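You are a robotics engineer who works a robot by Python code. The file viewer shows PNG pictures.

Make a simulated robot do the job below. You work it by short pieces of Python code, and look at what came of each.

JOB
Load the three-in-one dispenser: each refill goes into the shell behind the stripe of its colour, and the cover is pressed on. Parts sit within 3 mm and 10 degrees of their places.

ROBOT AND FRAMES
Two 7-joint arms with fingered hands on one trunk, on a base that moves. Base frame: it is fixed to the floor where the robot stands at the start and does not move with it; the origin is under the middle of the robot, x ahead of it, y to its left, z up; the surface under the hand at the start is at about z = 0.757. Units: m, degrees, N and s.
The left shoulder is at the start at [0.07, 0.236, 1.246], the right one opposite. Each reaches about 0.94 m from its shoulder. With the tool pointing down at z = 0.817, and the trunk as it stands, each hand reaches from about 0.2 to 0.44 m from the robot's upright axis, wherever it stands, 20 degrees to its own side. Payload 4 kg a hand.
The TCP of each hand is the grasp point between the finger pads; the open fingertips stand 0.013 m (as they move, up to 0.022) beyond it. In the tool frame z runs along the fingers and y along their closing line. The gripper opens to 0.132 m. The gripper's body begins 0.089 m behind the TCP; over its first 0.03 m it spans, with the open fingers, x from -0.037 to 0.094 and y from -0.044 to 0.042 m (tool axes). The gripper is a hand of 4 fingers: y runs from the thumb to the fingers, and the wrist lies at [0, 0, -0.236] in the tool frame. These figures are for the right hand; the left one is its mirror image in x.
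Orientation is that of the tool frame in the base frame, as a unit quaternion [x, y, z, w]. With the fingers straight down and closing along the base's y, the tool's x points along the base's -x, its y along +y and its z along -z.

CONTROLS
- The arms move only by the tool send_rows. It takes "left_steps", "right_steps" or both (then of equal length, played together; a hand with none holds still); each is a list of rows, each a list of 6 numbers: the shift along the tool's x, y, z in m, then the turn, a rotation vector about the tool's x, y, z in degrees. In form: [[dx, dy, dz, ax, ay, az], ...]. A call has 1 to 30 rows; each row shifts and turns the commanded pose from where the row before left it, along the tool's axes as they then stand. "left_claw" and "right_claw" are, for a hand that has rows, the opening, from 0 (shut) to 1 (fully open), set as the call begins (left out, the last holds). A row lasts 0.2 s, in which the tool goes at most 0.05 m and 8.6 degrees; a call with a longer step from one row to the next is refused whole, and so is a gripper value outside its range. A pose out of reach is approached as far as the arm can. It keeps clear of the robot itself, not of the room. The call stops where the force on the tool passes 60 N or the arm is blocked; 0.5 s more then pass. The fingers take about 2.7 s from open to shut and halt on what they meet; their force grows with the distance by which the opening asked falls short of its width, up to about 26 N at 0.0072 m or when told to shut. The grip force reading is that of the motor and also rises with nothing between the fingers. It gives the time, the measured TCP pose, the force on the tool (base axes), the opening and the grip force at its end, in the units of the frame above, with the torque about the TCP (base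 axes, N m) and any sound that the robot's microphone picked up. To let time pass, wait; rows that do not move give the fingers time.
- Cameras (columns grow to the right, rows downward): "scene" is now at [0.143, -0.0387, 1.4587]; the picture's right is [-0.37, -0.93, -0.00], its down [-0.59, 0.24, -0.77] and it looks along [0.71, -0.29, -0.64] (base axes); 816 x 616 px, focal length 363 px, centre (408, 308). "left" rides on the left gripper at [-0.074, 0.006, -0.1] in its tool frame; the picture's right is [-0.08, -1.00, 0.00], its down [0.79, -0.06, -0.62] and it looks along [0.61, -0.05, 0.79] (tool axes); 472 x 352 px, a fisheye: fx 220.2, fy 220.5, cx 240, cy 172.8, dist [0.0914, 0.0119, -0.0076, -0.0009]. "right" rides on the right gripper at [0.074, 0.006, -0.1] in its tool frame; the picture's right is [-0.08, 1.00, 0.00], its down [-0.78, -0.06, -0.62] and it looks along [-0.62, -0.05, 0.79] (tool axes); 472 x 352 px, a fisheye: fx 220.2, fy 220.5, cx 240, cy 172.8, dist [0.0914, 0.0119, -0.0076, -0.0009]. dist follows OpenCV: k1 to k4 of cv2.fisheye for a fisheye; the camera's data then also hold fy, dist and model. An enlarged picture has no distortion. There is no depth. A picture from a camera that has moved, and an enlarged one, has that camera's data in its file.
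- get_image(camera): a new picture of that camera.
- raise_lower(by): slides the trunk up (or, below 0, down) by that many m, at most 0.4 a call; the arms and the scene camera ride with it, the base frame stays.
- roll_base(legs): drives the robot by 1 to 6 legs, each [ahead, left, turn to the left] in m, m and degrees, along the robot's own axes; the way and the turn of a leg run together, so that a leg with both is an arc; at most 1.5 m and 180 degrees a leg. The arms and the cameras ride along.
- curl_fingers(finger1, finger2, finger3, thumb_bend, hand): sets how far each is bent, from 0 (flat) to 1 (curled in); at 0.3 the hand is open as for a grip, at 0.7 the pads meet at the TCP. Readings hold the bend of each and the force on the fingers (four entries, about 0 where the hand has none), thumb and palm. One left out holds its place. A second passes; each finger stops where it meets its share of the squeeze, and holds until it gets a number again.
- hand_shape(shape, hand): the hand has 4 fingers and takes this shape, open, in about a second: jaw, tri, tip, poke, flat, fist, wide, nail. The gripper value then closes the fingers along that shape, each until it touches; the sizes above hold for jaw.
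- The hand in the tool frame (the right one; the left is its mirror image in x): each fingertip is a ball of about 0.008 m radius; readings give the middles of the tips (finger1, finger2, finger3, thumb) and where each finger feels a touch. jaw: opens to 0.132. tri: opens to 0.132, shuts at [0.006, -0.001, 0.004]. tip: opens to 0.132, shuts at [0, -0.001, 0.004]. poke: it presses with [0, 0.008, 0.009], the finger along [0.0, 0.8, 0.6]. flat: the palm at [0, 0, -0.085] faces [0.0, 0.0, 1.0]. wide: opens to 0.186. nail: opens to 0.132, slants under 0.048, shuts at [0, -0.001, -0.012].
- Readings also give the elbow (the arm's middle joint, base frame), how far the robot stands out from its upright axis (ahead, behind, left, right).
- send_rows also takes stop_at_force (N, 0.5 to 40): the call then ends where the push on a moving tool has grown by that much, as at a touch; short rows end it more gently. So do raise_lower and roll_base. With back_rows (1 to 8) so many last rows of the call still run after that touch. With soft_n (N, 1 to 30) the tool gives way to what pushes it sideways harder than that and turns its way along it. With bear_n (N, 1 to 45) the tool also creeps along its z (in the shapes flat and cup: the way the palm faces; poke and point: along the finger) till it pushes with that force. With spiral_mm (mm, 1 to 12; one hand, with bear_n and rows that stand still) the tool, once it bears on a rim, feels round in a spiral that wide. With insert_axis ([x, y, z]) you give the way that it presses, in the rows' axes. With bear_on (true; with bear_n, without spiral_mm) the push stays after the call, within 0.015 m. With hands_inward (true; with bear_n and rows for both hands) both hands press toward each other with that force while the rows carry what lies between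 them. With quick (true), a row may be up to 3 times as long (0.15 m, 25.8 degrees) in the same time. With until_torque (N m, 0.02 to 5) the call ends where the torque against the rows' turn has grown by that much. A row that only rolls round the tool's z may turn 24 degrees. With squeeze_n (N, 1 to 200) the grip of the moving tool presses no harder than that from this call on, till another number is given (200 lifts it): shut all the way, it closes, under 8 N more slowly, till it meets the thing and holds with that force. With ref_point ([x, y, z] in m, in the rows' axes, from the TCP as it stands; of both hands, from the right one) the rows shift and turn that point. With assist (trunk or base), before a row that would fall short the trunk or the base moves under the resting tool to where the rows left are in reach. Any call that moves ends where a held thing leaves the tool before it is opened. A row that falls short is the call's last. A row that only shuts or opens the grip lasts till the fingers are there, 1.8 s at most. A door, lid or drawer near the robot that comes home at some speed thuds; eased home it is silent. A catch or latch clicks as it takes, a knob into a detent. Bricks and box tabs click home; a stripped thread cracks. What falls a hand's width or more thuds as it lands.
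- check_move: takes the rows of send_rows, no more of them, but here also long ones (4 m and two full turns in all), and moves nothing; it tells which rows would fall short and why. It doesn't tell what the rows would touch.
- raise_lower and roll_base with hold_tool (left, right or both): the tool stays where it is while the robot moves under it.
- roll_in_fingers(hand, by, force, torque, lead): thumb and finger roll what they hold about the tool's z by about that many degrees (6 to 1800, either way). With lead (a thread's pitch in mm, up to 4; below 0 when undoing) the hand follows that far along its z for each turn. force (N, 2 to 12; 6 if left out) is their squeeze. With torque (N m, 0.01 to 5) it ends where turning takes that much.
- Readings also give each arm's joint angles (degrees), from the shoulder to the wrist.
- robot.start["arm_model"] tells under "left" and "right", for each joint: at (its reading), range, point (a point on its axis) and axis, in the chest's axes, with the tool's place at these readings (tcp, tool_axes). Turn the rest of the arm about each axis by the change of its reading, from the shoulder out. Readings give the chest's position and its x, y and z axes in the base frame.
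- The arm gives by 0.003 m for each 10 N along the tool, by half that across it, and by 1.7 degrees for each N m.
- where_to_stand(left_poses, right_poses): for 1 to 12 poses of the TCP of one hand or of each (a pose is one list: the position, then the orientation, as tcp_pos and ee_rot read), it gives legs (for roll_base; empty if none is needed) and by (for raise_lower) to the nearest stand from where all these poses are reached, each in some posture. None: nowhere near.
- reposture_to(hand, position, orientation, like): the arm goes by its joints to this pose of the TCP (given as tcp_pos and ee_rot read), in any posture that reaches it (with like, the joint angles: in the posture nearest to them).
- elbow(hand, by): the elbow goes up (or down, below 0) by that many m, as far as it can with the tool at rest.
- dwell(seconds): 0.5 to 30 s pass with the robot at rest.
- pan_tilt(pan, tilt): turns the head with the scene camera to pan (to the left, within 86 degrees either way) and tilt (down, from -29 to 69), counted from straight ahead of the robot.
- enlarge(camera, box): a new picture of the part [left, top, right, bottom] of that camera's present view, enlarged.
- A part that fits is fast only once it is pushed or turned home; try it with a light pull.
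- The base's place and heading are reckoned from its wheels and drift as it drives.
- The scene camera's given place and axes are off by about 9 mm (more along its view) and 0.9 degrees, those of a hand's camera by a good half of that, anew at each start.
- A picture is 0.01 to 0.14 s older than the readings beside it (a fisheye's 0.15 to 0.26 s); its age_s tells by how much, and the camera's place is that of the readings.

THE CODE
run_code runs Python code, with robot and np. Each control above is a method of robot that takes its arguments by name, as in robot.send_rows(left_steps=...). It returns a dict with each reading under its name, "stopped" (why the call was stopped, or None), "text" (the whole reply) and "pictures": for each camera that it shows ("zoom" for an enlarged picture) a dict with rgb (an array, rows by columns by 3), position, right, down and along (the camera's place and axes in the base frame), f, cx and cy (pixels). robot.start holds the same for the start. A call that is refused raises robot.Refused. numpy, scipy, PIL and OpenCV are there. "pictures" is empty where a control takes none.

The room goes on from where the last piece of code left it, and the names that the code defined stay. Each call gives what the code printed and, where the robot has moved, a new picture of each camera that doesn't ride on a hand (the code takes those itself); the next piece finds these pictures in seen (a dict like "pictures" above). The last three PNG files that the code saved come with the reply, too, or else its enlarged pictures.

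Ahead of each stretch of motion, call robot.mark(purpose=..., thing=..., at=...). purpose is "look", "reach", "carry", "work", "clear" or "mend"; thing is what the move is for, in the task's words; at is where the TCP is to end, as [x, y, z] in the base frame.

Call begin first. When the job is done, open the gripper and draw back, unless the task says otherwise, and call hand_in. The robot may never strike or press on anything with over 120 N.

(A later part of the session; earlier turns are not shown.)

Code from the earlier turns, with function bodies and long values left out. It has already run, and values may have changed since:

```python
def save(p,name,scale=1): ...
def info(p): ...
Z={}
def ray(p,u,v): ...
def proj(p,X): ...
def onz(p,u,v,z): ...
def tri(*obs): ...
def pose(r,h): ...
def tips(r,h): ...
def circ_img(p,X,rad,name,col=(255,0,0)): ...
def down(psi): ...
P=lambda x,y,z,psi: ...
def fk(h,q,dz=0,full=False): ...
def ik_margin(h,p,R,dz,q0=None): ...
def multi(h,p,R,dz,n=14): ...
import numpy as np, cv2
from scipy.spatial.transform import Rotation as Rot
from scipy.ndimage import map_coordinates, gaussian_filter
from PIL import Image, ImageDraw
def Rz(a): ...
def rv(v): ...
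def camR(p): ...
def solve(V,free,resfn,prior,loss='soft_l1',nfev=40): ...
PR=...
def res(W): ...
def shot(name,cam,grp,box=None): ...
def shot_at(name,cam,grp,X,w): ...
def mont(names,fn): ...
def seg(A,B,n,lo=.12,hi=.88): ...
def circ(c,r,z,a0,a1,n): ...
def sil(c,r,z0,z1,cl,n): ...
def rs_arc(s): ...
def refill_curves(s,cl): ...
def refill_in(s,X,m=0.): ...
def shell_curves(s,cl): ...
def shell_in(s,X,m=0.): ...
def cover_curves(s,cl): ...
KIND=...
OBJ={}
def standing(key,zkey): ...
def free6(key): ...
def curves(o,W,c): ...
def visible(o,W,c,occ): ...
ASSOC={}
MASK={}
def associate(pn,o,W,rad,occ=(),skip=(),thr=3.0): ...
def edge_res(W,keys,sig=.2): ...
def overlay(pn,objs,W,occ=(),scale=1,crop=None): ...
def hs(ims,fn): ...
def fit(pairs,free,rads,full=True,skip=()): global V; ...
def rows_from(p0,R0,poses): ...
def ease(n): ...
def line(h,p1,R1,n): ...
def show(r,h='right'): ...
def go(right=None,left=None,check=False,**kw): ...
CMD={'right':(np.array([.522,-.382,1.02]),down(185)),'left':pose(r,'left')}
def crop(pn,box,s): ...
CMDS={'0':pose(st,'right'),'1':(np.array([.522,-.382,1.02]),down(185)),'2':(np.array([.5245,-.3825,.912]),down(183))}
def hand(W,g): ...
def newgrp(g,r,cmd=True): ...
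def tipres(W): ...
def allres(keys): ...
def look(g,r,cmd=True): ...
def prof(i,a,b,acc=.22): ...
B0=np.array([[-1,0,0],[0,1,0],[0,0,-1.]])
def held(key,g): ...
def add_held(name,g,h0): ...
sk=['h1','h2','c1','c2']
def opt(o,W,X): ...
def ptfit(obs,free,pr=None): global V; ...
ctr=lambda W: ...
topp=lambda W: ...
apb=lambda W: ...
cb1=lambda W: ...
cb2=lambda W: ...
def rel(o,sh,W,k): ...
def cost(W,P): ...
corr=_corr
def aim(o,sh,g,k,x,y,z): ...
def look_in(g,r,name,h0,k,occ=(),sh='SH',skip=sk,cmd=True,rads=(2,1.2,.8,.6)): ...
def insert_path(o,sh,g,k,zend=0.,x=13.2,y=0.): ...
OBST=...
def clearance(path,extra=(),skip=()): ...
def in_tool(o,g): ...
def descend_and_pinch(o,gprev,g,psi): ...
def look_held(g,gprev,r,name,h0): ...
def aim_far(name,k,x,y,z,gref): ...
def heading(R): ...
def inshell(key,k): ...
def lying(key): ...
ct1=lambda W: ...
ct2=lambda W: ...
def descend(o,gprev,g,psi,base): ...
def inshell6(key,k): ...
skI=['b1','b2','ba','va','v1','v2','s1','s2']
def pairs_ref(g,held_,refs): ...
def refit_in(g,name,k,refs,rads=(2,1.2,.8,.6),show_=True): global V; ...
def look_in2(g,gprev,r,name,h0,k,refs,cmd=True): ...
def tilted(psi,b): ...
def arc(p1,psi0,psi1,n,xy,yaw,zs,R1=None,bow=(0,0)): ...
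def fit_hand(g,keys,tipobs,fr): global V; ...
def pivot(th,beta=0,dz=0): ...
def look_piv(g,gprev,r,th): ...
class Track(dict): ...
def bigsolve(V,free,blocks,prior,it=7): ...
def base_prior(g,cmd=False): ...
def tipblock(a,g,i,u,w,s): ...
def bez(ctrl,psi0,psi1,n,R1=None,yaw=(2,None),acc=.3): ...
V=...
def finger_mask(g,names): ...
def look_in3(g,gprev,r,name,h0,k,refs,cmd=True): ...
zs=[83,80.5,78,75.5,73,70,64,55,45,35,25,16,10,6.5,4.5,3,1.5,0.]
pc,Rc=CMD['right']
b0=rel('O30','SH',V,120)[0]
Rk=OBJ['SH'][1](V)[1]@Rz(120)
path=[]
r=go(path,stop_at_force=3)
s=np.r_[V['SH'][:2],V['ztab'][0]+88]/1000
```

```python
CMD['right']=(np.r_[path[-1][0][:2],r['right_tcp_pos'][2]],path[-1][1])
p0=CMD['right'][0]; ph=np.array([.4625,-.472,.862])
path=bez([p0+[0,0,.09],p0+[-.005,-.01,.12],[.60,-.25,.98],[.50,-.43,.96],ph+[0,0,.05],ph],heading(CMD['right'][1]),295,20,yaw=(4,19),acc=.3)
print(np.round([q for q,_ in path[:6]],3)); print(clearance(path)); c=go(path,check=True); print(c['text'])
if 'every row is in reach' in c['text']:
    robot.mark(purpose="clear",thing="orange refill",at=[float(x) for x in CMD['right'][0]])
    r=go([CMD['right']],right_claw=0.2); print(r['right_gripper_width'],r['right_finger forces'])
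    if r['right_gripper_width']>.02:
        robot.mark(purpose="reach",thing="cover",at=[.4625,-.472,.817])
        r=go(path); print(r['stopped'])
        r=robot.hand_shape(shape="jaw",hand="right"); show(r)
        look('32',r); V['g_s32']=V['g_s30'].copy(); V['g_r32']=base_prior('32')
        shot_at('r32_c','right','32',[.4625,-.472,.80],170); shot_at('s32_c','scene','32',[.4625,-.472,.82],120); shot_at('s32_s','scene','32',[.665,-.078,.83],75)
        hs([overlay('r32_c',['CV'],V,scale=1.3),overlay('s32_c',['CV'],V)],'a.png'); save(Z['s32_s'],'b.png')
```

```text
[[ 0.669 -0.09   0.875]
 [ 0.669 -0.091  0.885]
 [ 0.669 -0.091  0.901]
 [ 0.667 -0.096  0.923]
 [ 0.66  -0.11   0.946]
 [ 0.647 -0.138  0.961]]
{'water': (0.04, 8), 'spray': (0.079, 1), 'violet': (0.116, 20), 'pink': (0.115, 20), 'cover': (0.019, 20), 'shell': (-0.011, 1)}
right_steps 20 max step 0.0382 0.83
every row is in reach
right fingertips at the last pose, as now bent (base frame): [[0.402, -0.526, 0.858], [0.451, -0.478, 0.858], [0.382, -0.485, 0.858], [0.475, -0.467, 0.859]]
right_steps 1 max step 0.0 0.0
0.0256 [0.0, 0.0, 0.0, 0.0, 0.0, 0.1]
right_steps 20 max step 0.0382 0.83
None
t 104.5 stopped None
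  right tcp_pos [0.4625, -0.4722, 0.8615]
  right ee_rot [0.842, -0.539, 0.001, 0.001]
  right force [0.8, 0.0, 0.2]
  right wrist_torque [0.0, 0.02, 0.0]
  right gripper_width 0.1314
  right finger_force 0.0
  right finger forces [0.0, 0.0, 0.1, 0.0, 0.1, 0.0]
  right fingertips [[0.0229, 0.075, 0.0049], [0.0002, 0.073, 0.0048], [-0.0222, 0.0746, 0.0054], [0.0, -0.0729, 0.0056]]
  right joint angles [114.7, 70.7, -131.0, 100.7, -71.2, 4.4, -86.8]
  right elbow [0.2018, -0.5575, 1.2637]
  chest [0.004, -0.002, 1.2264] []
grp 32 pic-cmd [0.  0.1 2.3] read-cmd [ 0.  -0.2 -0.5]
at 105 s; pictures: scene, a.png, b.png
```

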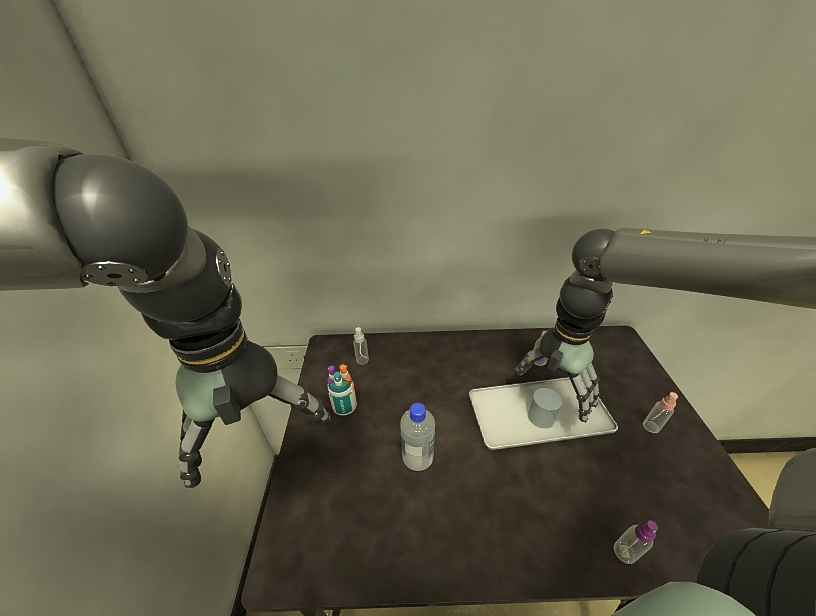

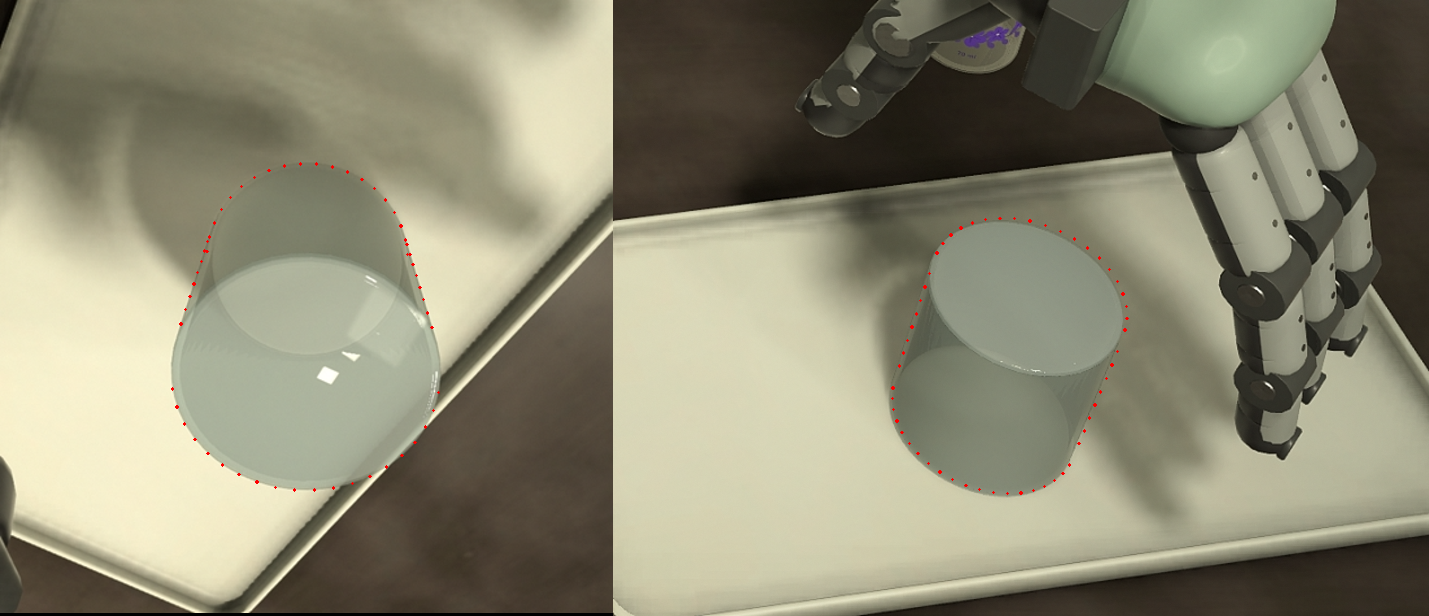

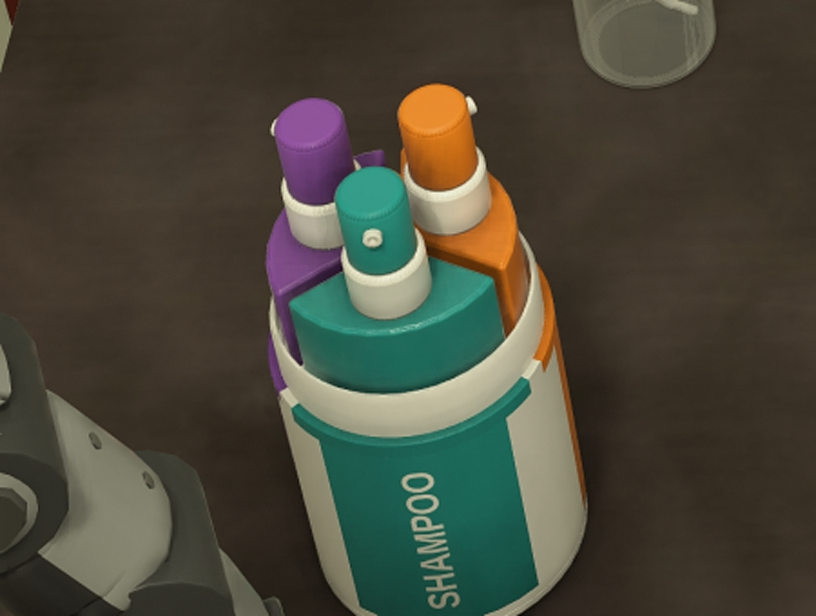

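```python
PR['g_r32']=(base_prior('32'),np.array([1.5,1.5,1,.12,.12,.15])); PR['g_s32']=(0,np.array([1.,1,1,.08,.08,.08]))
V['OI']=np.array([13.4,0,3.3,0,0,0.]); OBJ['OI']=('refill',inshell6('OI',120)); PR['OI']=(V['OI'].copy(),np.array([.7,.7,3,.4,.4,1.5])); PR['SH']=(V['SH'].copy(),np.array([1.5,1.5,1.5]))
for k in ['TI','PI']: PR[k]=(np.array([13.4,0,3.3,0,0,0.]),PR['OI'][1])
ALL=['SH','TI','PI','OI']; keys=[('s32_s',o) for o in ALL]+[('s32_c','CV'),('r32_c','CV')]
for rad in [1.5,1,.6]:
    for n,o in keys: associate(n,o,V,rad,[x for x in ALL if x!=o] if o!='CV' else (),skI if o in ALL[1:] else ())
    V,sd=solve(V,['g_s32','g_r32']+ALL,lambda W:edge_res(W,keys),PR,nfev=10)
for k in ['g_s32','g_r32']+ALL: print(k,np.round(V[k],2),np.round(sd[k],2))
p,R=hand(V,'32'); cvtop=np.r_[V['CV'][:2],V['ztray'][0]+V['cs'][1]]; print('cover top in tool',R.T@(cvtop-p),'true-cmd',p-CMDS['32'][0]*1000)
c=corr(Z['s32_s'],V); im=Image.fromarray(overlay('s32_s',ALL,V,scale=1.5)); d=ImageDraw.Draw(im)
for rad,z,col in [(26,66.5,(0,255,255)),(29.2,66.5,(255,255,0))]:
    X=circ(V['SH'][:2],rad,V['ztab'][0]+z,np.radians(95),np.radians(255),30)[0]
    for u,v in proj(c,X/1000)*1.5: d.ellipse([u-1,v-1,u+1,v+1],fill=col)
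im.crop((350,80,950,924)).save('a.png')
```

```text
g_s32 [ 0.08 -0.41  1.79  0.02  0.09  0.11] [0.7  0.67 0.52 0.04 0.05 0.06]
g_r32 [ 0.01  0.34 -1.75 -0.06 -0.    0.01] [0.32 0.34 0.18 0.1  0.09 0.15]
SH [665.67 -78.34 165.29] [0.53 0.34 0.74]
TI [13.56  0.18  3.92 -0.05 -0.15  0.33] [0.61 0.22 0.73 0.22 0.24 0.81]
PI [13.72  0.64  3.11 -0.09  0.39  0.04] [0.44 0.49 0.73 0.25 0.23 0.84]
OI [13.39 -0.2   3.05  0.17 -0.07 -0.43] [0.25 0.6  0.74 0.31 0.22 0.85]
cover top in tool [ 0.071   0.0076 35.3228] true-cmd [0.0277 0.2952 0.4481]
at 105 s; pictures: a.png
```

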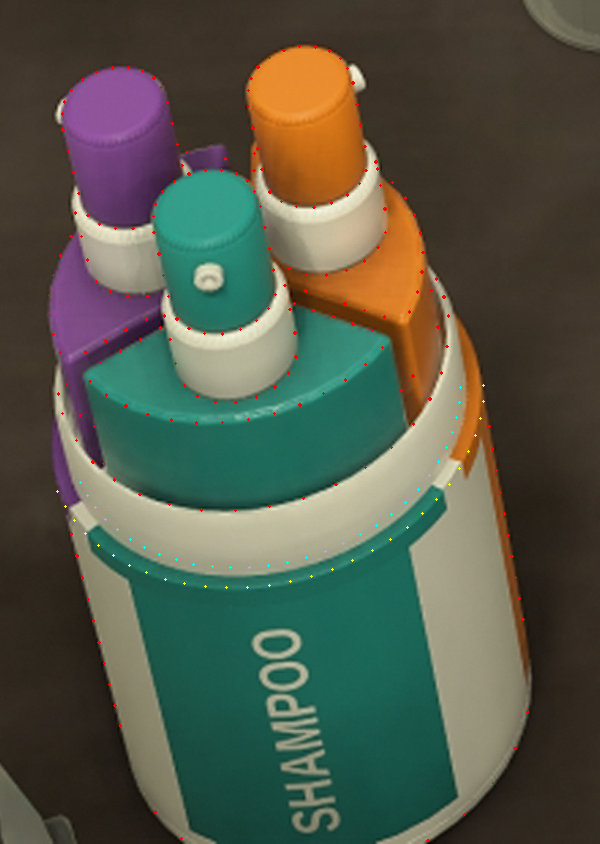

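```python
pc,Rc=CMD['right']; tgt=pc+Rc.apply([0,0,.046])
r=go(line('right',tgt,Rc,6),right_claw=0.57); print(r['stopped'],r['right_tcp_pos'],r['right_gripper_width'])
r=go([CMD['right']],right_claw=0.0,squeeze_n=14); show(r)
look('33',r); V['g_s33']=V['g_s32'].copy(); V['g_r33']=base_prior('33')
def heldc(key,g):
    def f(W):
        p,R=hand(W,g); h=W[key]; Rr=R@B0@rv([h[3],h[4],0]); return p+R@h[:3]-Rr[:,2]*W['cs'][1],Rr
    return f
def add_cover(name,g,h0): V[name]=np.array(h0,float); OBJ[name]=('cover',heldc(name,g)); PR[name]=(V[name].copy(),np.array([3,3,2,3,3.]))
add_cover('C33','33',[0,0,-10.5,0,0])
shot_at('r33_c','right','33',[.4625,-.472,.81],200); shot_at('s33_c','scene','33',[.4625,-.472,.81],100)
hs([overlay('r33_c',['C33'],V,scale=1.3),overlay('s33_c',['C33'],V)],'a.png')
```

```text
right_steps 6 max step 0.0095 0.0
None [0.4623, -0.4716, 0.8169] 0.0784
right_steps 1 max step 0.0 0.0
t 107.9 stopped None
  right tcp_pos [0.4621, -0.4717, 0.8171]
  right ee_rot [0.842, -0.539, 0.001, 0.001]
  right force [-0.2, -0.7, 0.1]
  right wrist_torque [0.03, 0.04, 0.01]
  right gripper_width 0.0504
  right finger_force 0.0
  right finger forces [0.5, 0.0, 0.4, 0.0, 1.0, 0.0]
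  right fingertips [[0.023, 0.025, 0.0048], [-0.0001, 0.0353, 0.0047], [-0.0231, 0.025, 0.0056], [0.0004, -0.0399, 0.0043]]
  right joint angles [102.5, 69.7, -125.7, 97.4, -65.6, 1.1, -88.2]
  right elbow [0.2152, -0.5548, 1.2509]
  chest [0.0031, -0.0019, 1.2358] ['left_mean force: [0.02, 0.1, 0.09]', 'right_mean force: [-0.09, -0.02, -0.01]']
grp 33 pic-cmd [ 0.9 -0.6  2.2] read-cmd [-0.4  0.3  1.1]
at 108 s; pictures: scene, a.png
```

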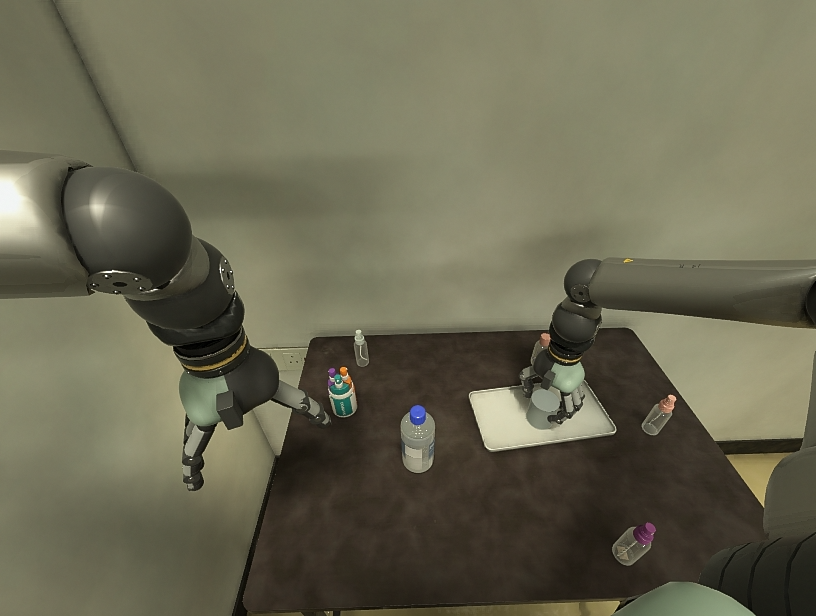

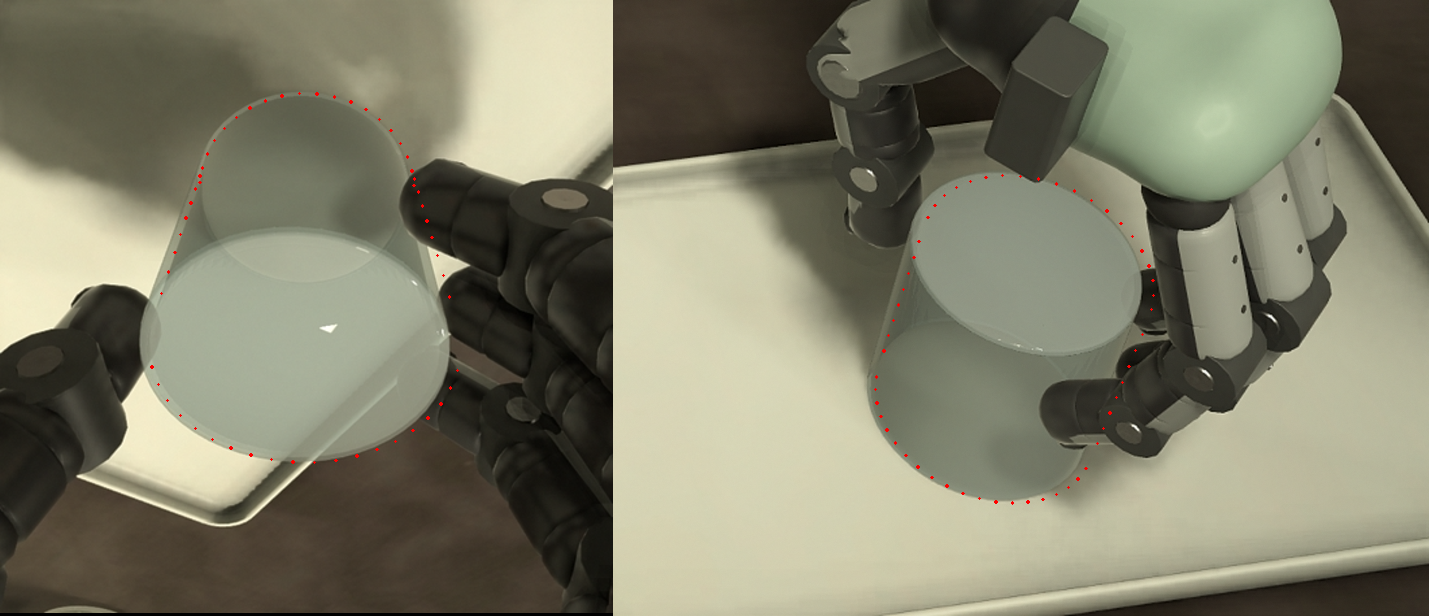

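```python
r=robot.dwell(seconds=0.8); show(r); print(r['text'][-700:])
```

```text
t 108.7 stopped None
  right tcp_pos [0.4621, -0.4717, 0.8171]
  right ee_rot [0.842, -0.539, 0.001, 0.001]
  right force [-1.2, -1.0, 0.3]
  right wrist_torque [-0.02, -0.01, -0.01]
  right gripper_width 0.0465
  right finger_force 13.4
  right finger forces [5.0, 3.8, 5.0, 0.0, 13.7, 0.2]
  right fingertips [[0.0227, 0.0234, 0.0054], [0.0003, 0.0334, 0.0048], [-0.0226, 0.024, 0.0045], [-0.0002, -0.0376, 0.0034]]
  right joint angles [102.5, 69.7, -125.7, 97.4, -65.6, 1.1, -88.2]
  right elbow [0.2152, -0.5548, 1.2509]
  chest [0.0031, -0.0019, 1.2358] ['left_mean force: [-0.01, 0.2, 0.1]', 'right_mean force: [-0.25, -0.42, 0.1]']
 0.55, 0.61, 0.53]
right_finger forces: [5.0, 3.8, 5.0, 0.0, 13.7, 0.2]
right_fingertips: [[0.0227, 0.0234, 0.0054], [0.0003, 0.0334, 0.0048], [-0.0226, 0.024, 0.0045], [-0.0002, -0.0376, 0.0034]]
right_touch: [[0.0192, 0.0198, 0.0052], [0.0, 0.0269, 0.0048], [-0.0202, 0.0192, 0.0051], [0.0009, -0.0315, 0.0028]]
right_joint angles: [102.5, 69.7, -125.7, 97.4, -65.6, 1.1, -88.2]
right_elbow: [0.2152, -0.5548, 1.2509]
trunk travel left (down, up): [-0.715, 0.225]
robot x, y, heading: [0.001, -0.0001, -0.3]
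stands out: [0.534, 0.288, 0.382, 0.629]
chest position: [0.0031, -0.0019, 1.2358]
chest axes: [[1.0, 0.0, -0.0032], [0.0, 1.0, 0.0016], [0.0032, -0.0016, 1.0]]
head pan, tilt: [-21.9, 39.6]
at 109 s; pictures: scene
```

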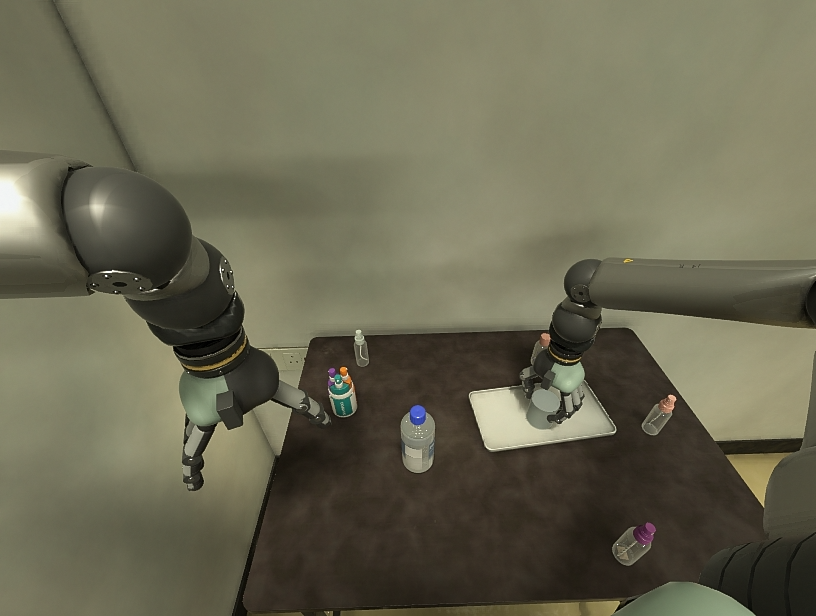

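```python
shot_at('r33_d','right','33',[.4625,-.472,.81],200); shot_at('s33_d','scene','33',[.4625,-.472,.81],100)
V['C33'][1]=-1.7
MASK['r33_d']=[[(300,115),(472,115),(472,400),(330,400),(345,260),(300,190)],[(0,215),(115,215),(120,290),(0,400)]]
MASK['s33_d']=[[(420,375),(520,340),(525,180),(816,100),(816,470),(420,455)],[(200,100),(315,150),(310,250),(200,250)]]
fit([('r33_d','C33',()),('s33_d','C33',())],['C33'],[2,1.2,.7],False)
hs([overlay('r33_d',['C33'],V,scale=1.3),overlay('s33_d',['C33'],V)],'a.png')
def cover_target(name,psi,zb,gref):
    h=V[name]; Rr=B0@rv([h[3],h[4],0]); Rh=Rz(psi-180)@Rr.T; ts=OBJ['SH'][1](V)[0]
    p=ts+[0,0,zb+V['cs'][1]]-Rh@h[:3]; return (p-(hand(V,gref)[0]-CMDS[gref][0]*1000))/1000,Rot.from_matrix(Rh)
p1,R1=cover_target('C33',342,135,'29'); print(p1,heading(R1))
p0=CMD['right'][0]; del OBST['cover']
path=bez([p0+[0,0,.08],[.51,-.43,.93],[.62,-.28,.965],p1+[-.02,-.07,.004],p1],295,heading(R1),22,R1,yaw=(3,22),acc=.35)
HC=np.array([[.02*np.cos(a),.02*np.sin(a),z] for a in np.arange(0,6.28,.785) for z in(.045,0)]+[[x,.065,-.03] for x in(-.023,.023)]+[[0,-.065,-.03]])
print(clearance(path,[HC])); c=go(path,check=True); print(c['text'])
```

```text
C33 [ -0.81  -2.26 -10.26  -0.22   0.19] [0.14 0.09 0.06 0.12 0.19]
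[(('r33_d', 'C33'), 44, 0.75), (('s33_d', 'C33'), 43, 0.39)]
[ 0.666  -0.0816  0.9462] 341.99963653978597
{'water': (0.064, 15), 'spray': (0.093, 18), 'violet': (0.087, 1), 'pink': (0.115, 1), 'shell': (0.009, 22)}
right_steps 22 max step 0.0351 3.02
every row is in reach
right fingertips at the last pose, as now bent (base frame): [[0.68, -0.111, 0.942], [0.655, -0.114, 0.942], [0.636, -0.098, 0.942], [0.677, -0.046, 0.944]]
at 109 s; pictures: scene, a.png
```

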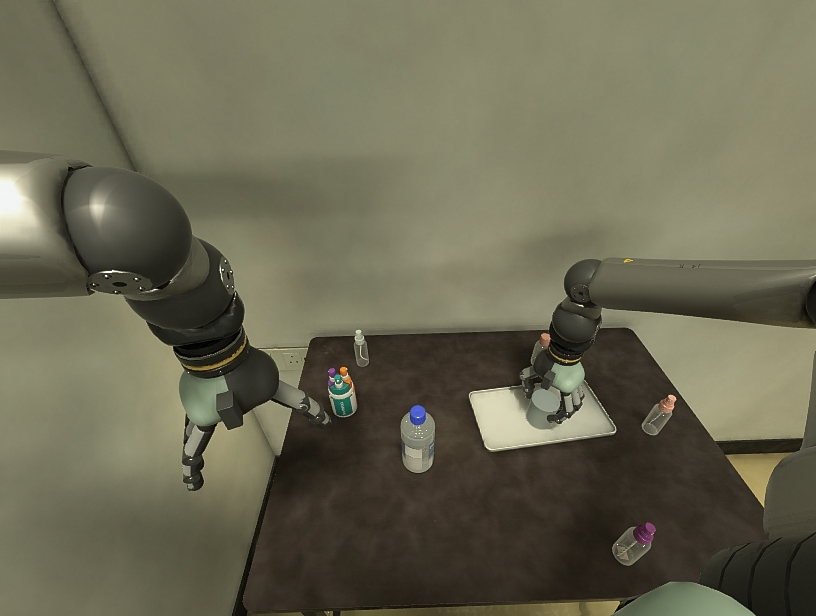

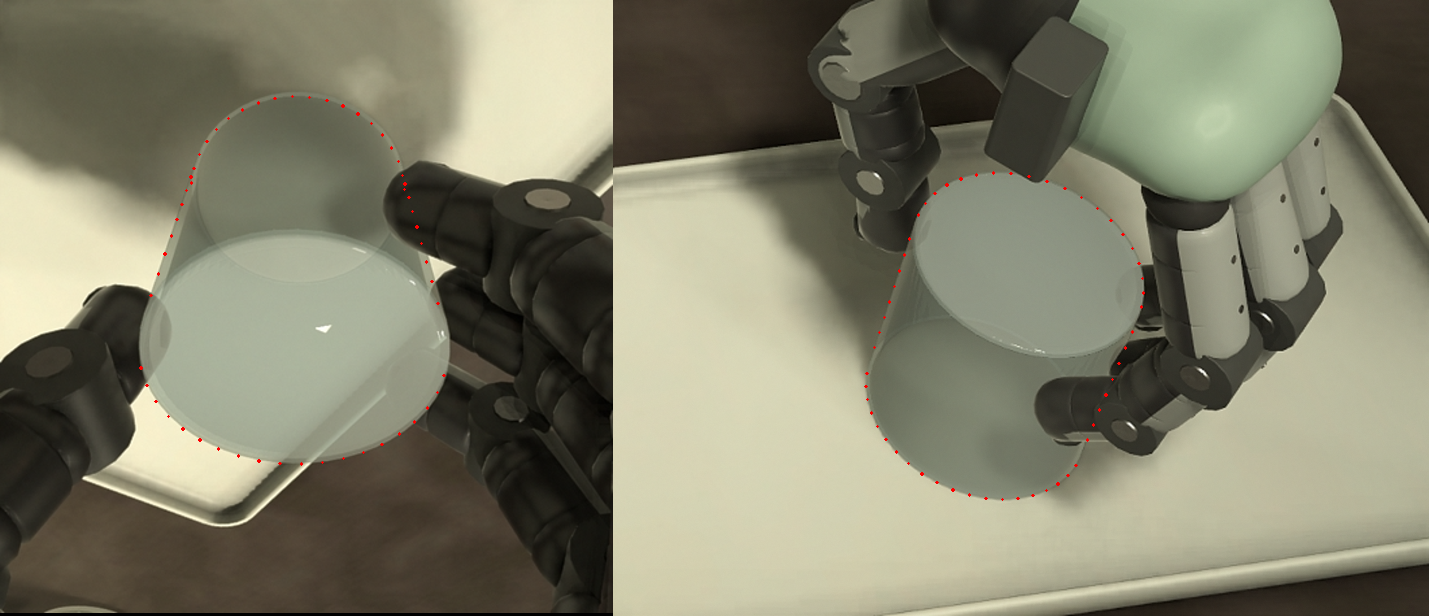

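```python
robot.mark(purpose="carry",thing="cover",at=[float(p1[0]),float(p1[1]),.877])
r=go(path); show(r)
def look_cov(g,gprev,r,name,h0,cmd=True):
    look(g,r,cmd); V['g_s'+g]=V['g_s'+gprev].copy(); V['g_r'+g]=base_prior(g); add_cover(name,g,h0)
    PR['g_s'+g]=(0,np.array([1.,1,1,.08,.08,.08])); PR['g_r'+g]=(base_prior(g),np.array([2,2,1.2,.15,.15,.15]))
    s=np.r_[V['SH'][:2],V['ztab'][0]+85]/1000; m=opt(name,V,[0,0,35])
    shot_at('r%s_t'%g,'right',g,(s+2*m)/3+[0,0,.01],200); shot_at('r%s_s'%g,'right',g,s,100); shot_at('s%s_t'%g,'scene',g,(s+m)/2-[0,0,.01],110)
    hs([overlay(n,[name]+ALL,V,scale=1.3) for n in ['r%s_t'%g,'r%s_s'%g]],'b.png'); hs([overlay('s%s_t'%g,[name]+ALL,V,scale=1.4)],'c.png')
if not r['stopped']: look_cov('34','32',r,'C34',V['C33'])
```

```text
right_steps 22 max step 0.0351 3.02
t 114.3 stopped None
  right tcp_pos [0.6641, -0.0815, 0.9468]
  right ee_rot [0.988, -0.157, 0.0, 0.003]
  right force [-0.2, 0.5, -1.0]
  right wrist_torque [-0.06, -0.02, 0.01]
  right gripper_width 0.0464
  right finger_force 14.2
  right finger forces [5.3, 3.7, 5.2, 0.0, 13.7, 0.0]
  right fingertips [[0.0227, 0.0234, 0.0054], [0.0003, 0.0334, 0.0048], [-0.0225, 0.023, 0.005], [-0.0002, -0.0376, 0.0034]]
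  right joint angles [105.2, 2.8, -122.1, 54.8, -72.6, 29.7, -109.6]
  right elbow [0.4081, -0.2269, 1.3093]
  chest [0.0055, -0.0003, 1.2358] []
grp 34 pic-cmd [-0.8 -0.2  0.8] read-cmd [-1.9  0.1  0.6]
at 114 s; pictures: scene, b.png, c.png
```

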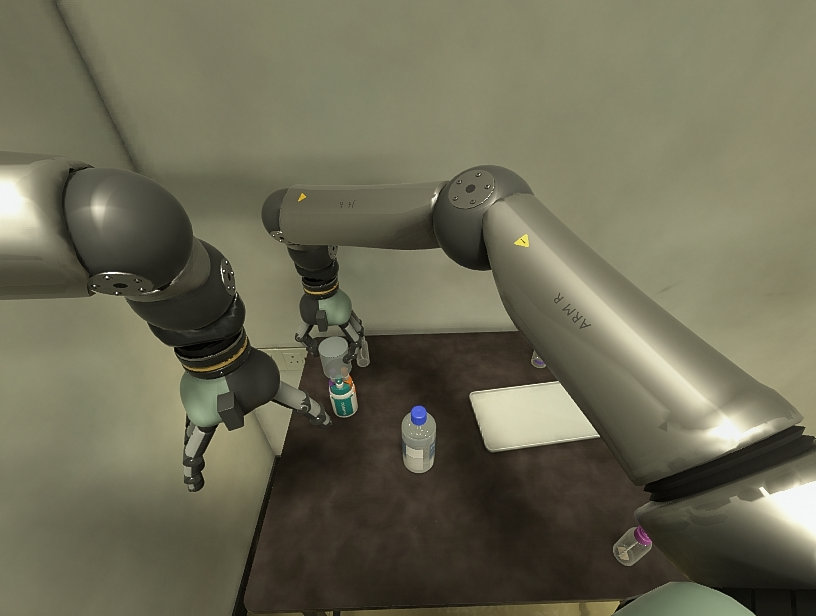

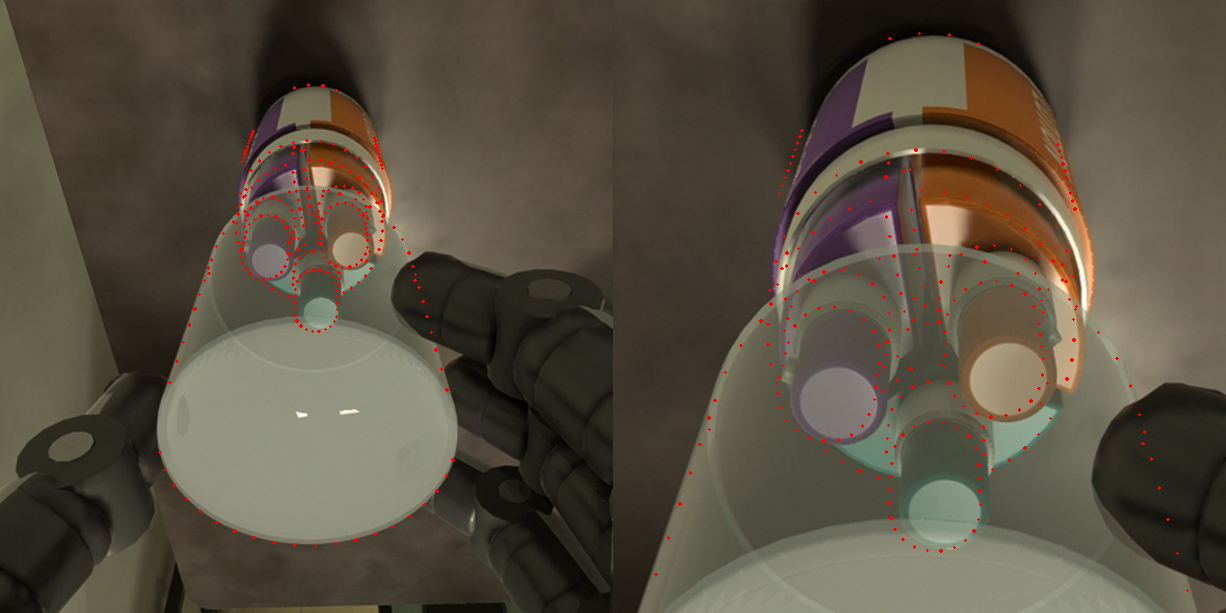

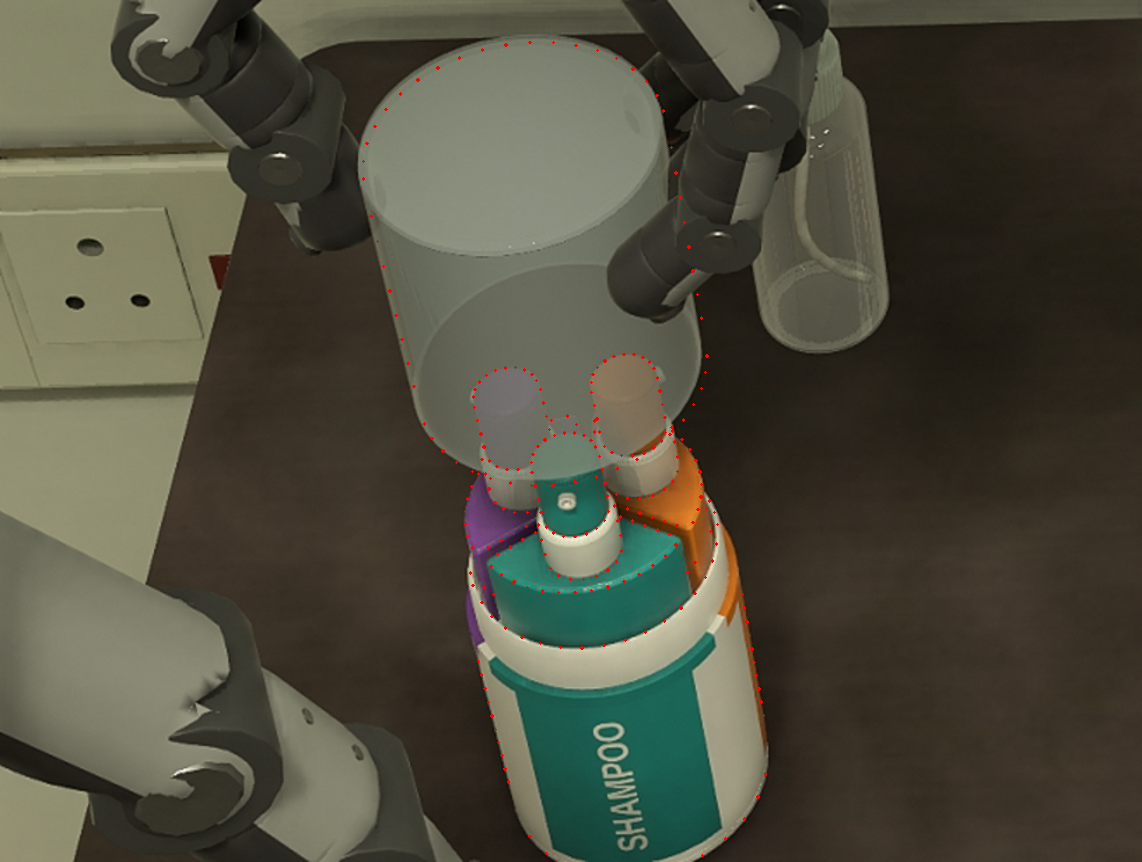

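```python
def assoc_outer(pn,o,W,rad,thr=2.0):
    p=Z[pn]; c=corr(p,W); Pw,T,names,_=curves(o,W,c); uv=proj(c,Pw/1000); tt=proj(c,(Pw+T*.5)/1000)-uv; tt/=np.linalg.norm(tt,axis=1)[:,None]; nn=np.c_[-tt[:,1],tt[:,0]]
    nn*=np.sign(((uv-uv.mean(0))*nn).sum(1))[:,None]
    im=gaussian_filter(p['rgb'].astype(float),(.6,.6,0)); H,Wd=im.shape[:2]; ok=(uv[:,0]>8)&(uv[:,0]<Wd-8)&(uv[:,1]>8)&(uv[:,1]<H-8)
    for poly in MASK.get(pn,[]): ok&=np.array([cv2.pointPolygonTest(np.array(poly,np.float32),(float(a),float(b)),False)<0 for a,b in uv])
    sc=c['f']/((Pw/1000-c['position'])@c['along']).mean()/1000; s=np.arange(-rad*sc,rad*sc+.01,.25); idx=[];M=[]
    for i in np.where(ok)[0]:
        G=uv[i]+s[:,None,None]*nn[i]+np.arange(-3,4)[None,:,None]*tt[i]-.5
        pr=np.stack([map_coordinates(im[...,ch],[G[...,1],G[...,0]],order=1,mode='nearest').mean(1) for ch in range(3)],1)
        g=np.linalg.norm(np.gradient(gaussian_filter(pr,(1.5,0),mode='nearest'),.25,axis=0),axis=1)
        pk=[j for j in range(1,len(s)-1) if g[j]>=g[j-1] and g[j]>=g[j+1] and g[j]>max(thr,.55*g.max())]
        if pk: idx.append(i); M.append(uv[i]+s[pk[-1]]*nn[i])
    ASSOC[pn,o]=(np.array(idx,int),np.array(M).reshape(-1,2),nn[idx],sc)
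def fit_cov(g,name,rads=(2,1.5,1,.7),extra=()):
    global V
    ns=['r%s_t'%g,'r%s_s'%g,'s%s_t'%g]; keys=[(n,o) for n in ns for o in ALL+[name]]
    for rad in rads:
        for n,o in keys:
            if o==name: assoc_outer(n,o,V,max(rad,1.0))
            else: associate(n,o,V,rad,[x for x in ALL if x!=o],skI if o!='SH' else ['rimf','d0','d1','d2'],thr=2.)
        V,sd=solve(V,[name,'g_r'+g,'g_s'+g]+list(extra),lambda W:edge_res(W,keys),PR,nfev=10)
    for k in [name,'g_r'+g,'g_s'+g]+list(extra): print(k,np.round(V[k],2))
    print([(k_,len(ASSOC[k_][0]),round(float(np.median(np.abs(edge_res(V,[k_])))),2)) for k_ in keys if len(ASSOC[k_][0])])
    t,R=OBJ[name][1](V); ts=OBJ['SH'][1](V)[0]; print('REL bottom',t-ts,'top',t+R[:,2]*V['cs'][1]-ts)
    hs([overlay(n,[name]+ALL,V,scale=1.3) for n in ns[:2]],'b.png'); hs([overlay(ns[2],[name]+ALL,V,scale=1.4)],'c.png')
MASK['r34_t']=[[(295,185),(472,185),(472,472),(325,420),(345,300),(300,250)],[(0,280),(130,280),(125,400),(0,472)]]
MASK['r34_s']=[[(362,285),(472,285),(472,472),(362,472)]]
MASK['s34_t']=[[(440,0),(600,0),(600,230),(430,235),(475,130),(470,70)]]
V['g_r34'][:2]+=[.5,1.3]; PR['cs']=(V['cs'].copy(),.3)
fit_cov('34','C34',extra=['cs'])
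```

```text
C34 [-1.68 -1.91 -9.59 -0.41  1.57]
g_r34 [ 1.17  1.65  1.88 -0.03  0.06  0.36]
g_s34 [-0.04  0.29  2.26 -0.05  0.1   0.12]
cs [29.25 65.34]
[(('r34_t', 'SH'), 26, 0.97), (('r34_t', 'TI'), 46, 1.28), (('r34_t', 'PI'), 60, 1.67), (('r34_t', 'OI'), 61, 1.75), (('r34_t', 'C34'), 41, 0.89), (('r34_s', 'SH'), 26, 0.97), (('r34_s', 'TI'), 46, 1.08), (('r34_s', 'PI'), 60, 1.33), (('r34_s', 'OI'), 60, 1.52), (('r34_s', 'C34'), 23, 1.05), (('s34_t', 'SH'), 31, 0.5), (('s34_t', 'TI'), 63, 0.48), (('s34_t', 'PI'), 42, 0.53), (('s34_t', 'OI'), 51, 0.54), (('s34_t', 'C34'), 47, 0.78)]
REL bottom [  1.2555  -0.2398 135.3871] top [ -0.6304   0.1243 200.7019]
at 114 s; pictures: b.png, c.png
```

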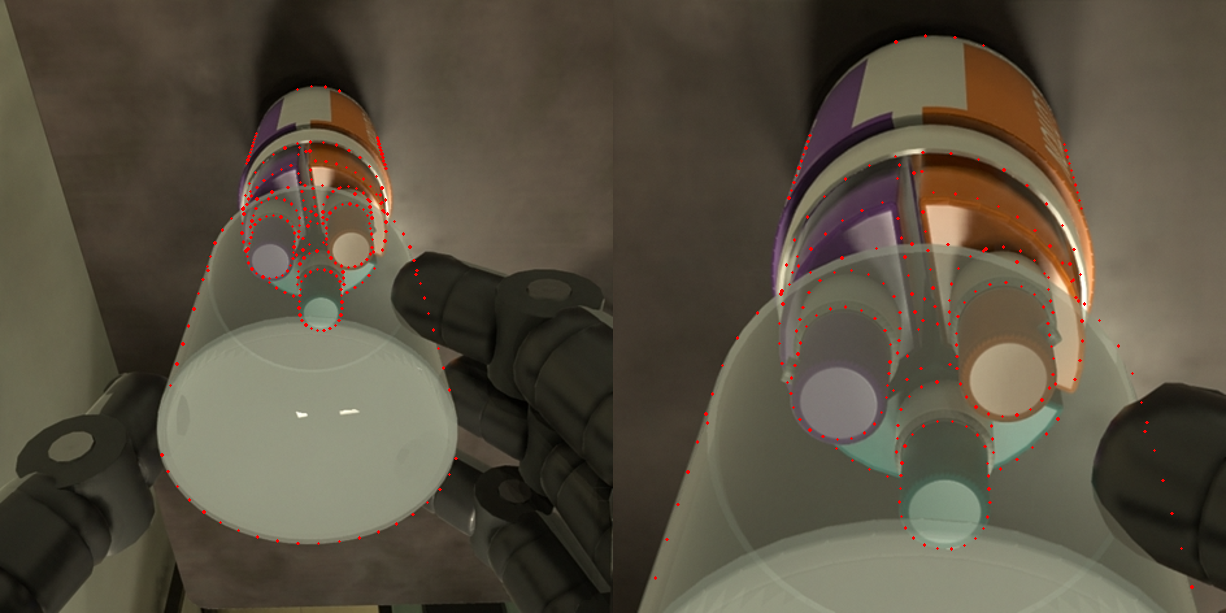

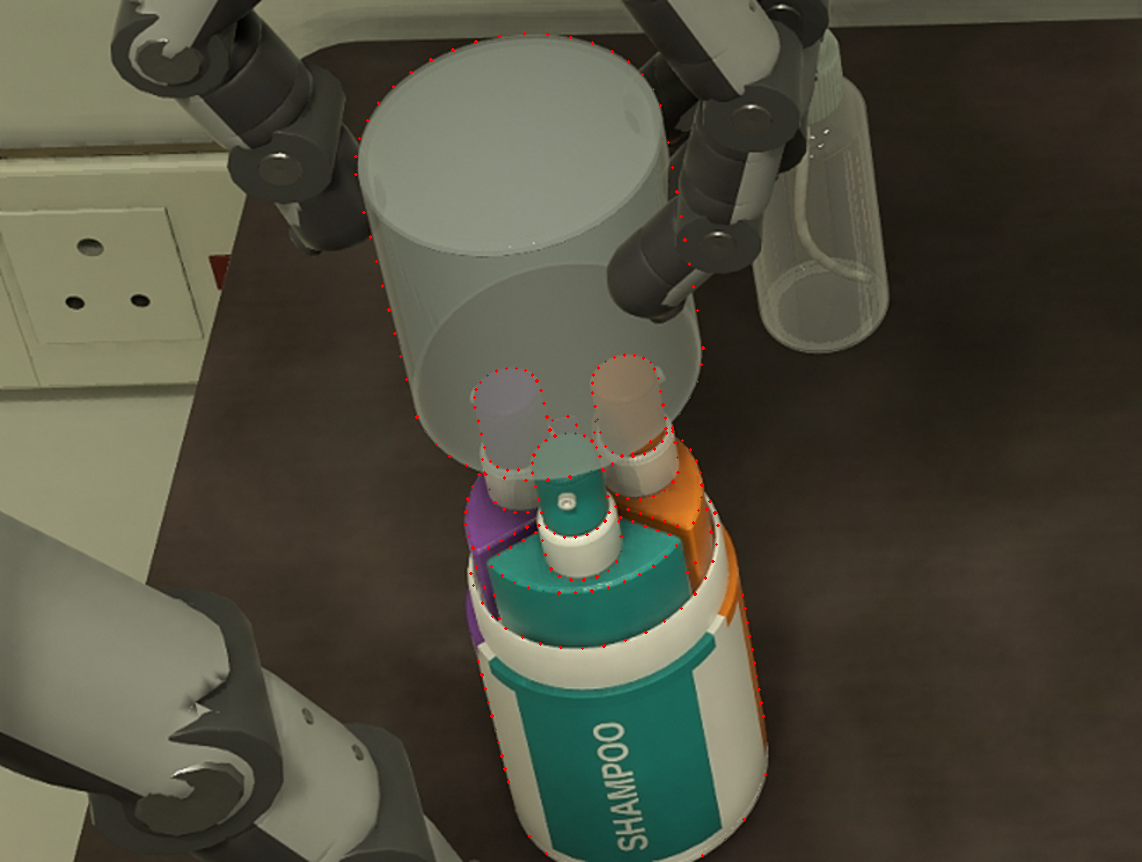

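```python
def cover_curves(s,cl):
    R,H=s[:2]; Ri=s[2]; E={}; b=np.arctan2(cl[1],cl[0])
    E['top']=circ((0,0),R-.2,H,b+1.6,b+2*np.pi-1.6,20); E['s1'],E['s2']=sil((0,0),R,0,H,cl,8); E['bot']=circ((0,0),R,0,b-1.4,b+1.4,20)
    E['topn']=circ((0,0),R-.2,H,b-1.1,b+1.1,12); E['botf']=circ((0,0),Ri,0,b+2.1,b+2*np.pi-2.1,12)
    return E
KIND['cover']=(cover_curves,)+KIND['cover'][1:]
V['cs']=np.array([28.9,64.8,27.3]); PR['cs']=(V['cs'].copy(),np.array([.3,.6,1.]))
def assoc_outer(pn,o,W,rad,thr=1.2):
    p=Z[pn]; c=corr(p,W); Pw,T,names,Pl=curves(o,W,c); uv=proj(c,Pw/1000); tt=proj(c,(Pw+T*.5)/1000)-uv; tt/=np.linalg.norm(tt,axis=1)[:,None]; nn=np.c_[-tt[:,1],tt[:,0]]
    out=proj(c,(Pw+(Pl*[1,1,0]/29)@OBJ[o][1](W)[1].T)/1000)-uv; nn*=np.sign((out*nn).sum(1))[:,None]; nn[names=='botf']*=-1
    im=gaussian_filter(p['rgb'].astype(float),(.6,.6,0)); H,Wd=im.shape[:2]; ok=(uv[:,0]>8)&(uv[:,0]<Wd-8)&(uv[:,1]>8)&(uv[:,1]<H-8)
    for poly in MASK.get(pn,[]): ok&=np.array([cv2.pointPolygonTest(np.array(poly,np.float32),(float(a),float(b)),False)<0 for a,b in uv])
    sc=c['f']/((Pw/1000-c['position'])@c['along']).mean()/1000; s=np.arange(-rad*sc,rad*sc+.01,.25); idx=[];M=[]
    for i in np.where(ok)[0]:
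        G=uv[i]+s[:,None,None]*nn[i]+np.arange(-3,4)[None,:,None]*tt[i]-.5
        pr=np.stack([map_coordinates(im[...,ch],[G[...,1],G[...,0]],order=1,mode='nearest').mean(1) for ch in range(3)],1)
        g=np.linalg.norm(np.gradient(gaussian_filter(pr,(1.5,0),mode='nearest'),.25,axis=0),axis=1)
        pk=[j for j in range(1,len(s)-1) if g[j]>=g[j-1] and g[j]>=g[j+1] and g[j]>max(thr,.55*g.max())]
        if pk: idx.append(i); M.append(uv[i]+s[pk[-1]]*nn[i])
    ASSOC[pn,o]=(np.array(idx,int),np.array(M).reshape(-1,2),nn[idx],sc)
keys=[('r32_c','CV'),('s32_c','CV'),('r1_c','CV'),('s_t','CV'),('s25_c','CV')]
for rad in [1.2,1,.8]:
    for n,o in keys: assoc_outer(n,o,V,rad)
    V,sd=solve(V,['cs','CV','g_r32','g_s32'],lambda W:edge_res(W,keys),PR,nfev=10)
print('cs',V['cs'],V['CV'],[round(float(np.median(np.abs(edge_res(V,[k_])))),2) for k_ in keys])
V['C34']=np.array([-.8,-2.1,-9.8,-.3,.2]); fit_cov('34','C34',rads=(1.3,1,.8,.7))
```

```text
cs [28.9623 64.2782 27.4288] [ 462.6059 -471.9312    0.    ] [0.38, 0.33, 0.51, 0.55, 0.39]
C34 [  0.04  -1.9  -10.4   -0.44   0.35]
g_r34 [-0.14  2.01  0.57 -0.09 -0.14  0.26]
g_s34 [ 1.79  0.2   0.95 -0.05  0.14  0.13]
[(('r34_t', 'SH'), 25, 0.81), (('r34_t', 'TI'), 47, 1.29), (('r34_t', 'PI'), 60, 1.78), (('r34_t', 'OI'), 61, 1.73), (('r34_t', 'C34'), 63, 0.79), (('r34_s', 'SH'), 25, 0.59), (('r34_s', 'TI'), 46, 0.92), (('r34_s', 'PI'), 60, 1.64), (('r34_s', 'OI'), 59, 1.49), (('r34_s', 'C34'), 34, 0.88), (('s34_t', 'SH'), 30, 0.17), (('s34_t', 'TI'), 63, 0.48), (('s34_t', 'PI'), 42, 0.53), (('s34_t', 'OI'), 51, 0.51), (('s34_t', 'C34'), 68, 1.05)]
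REL bottom [  0.8364  -0.0125 135.661 ] top [  0.0577  -0.0339 199.9345]
at 114 s; pictures: b.png, c.png
```

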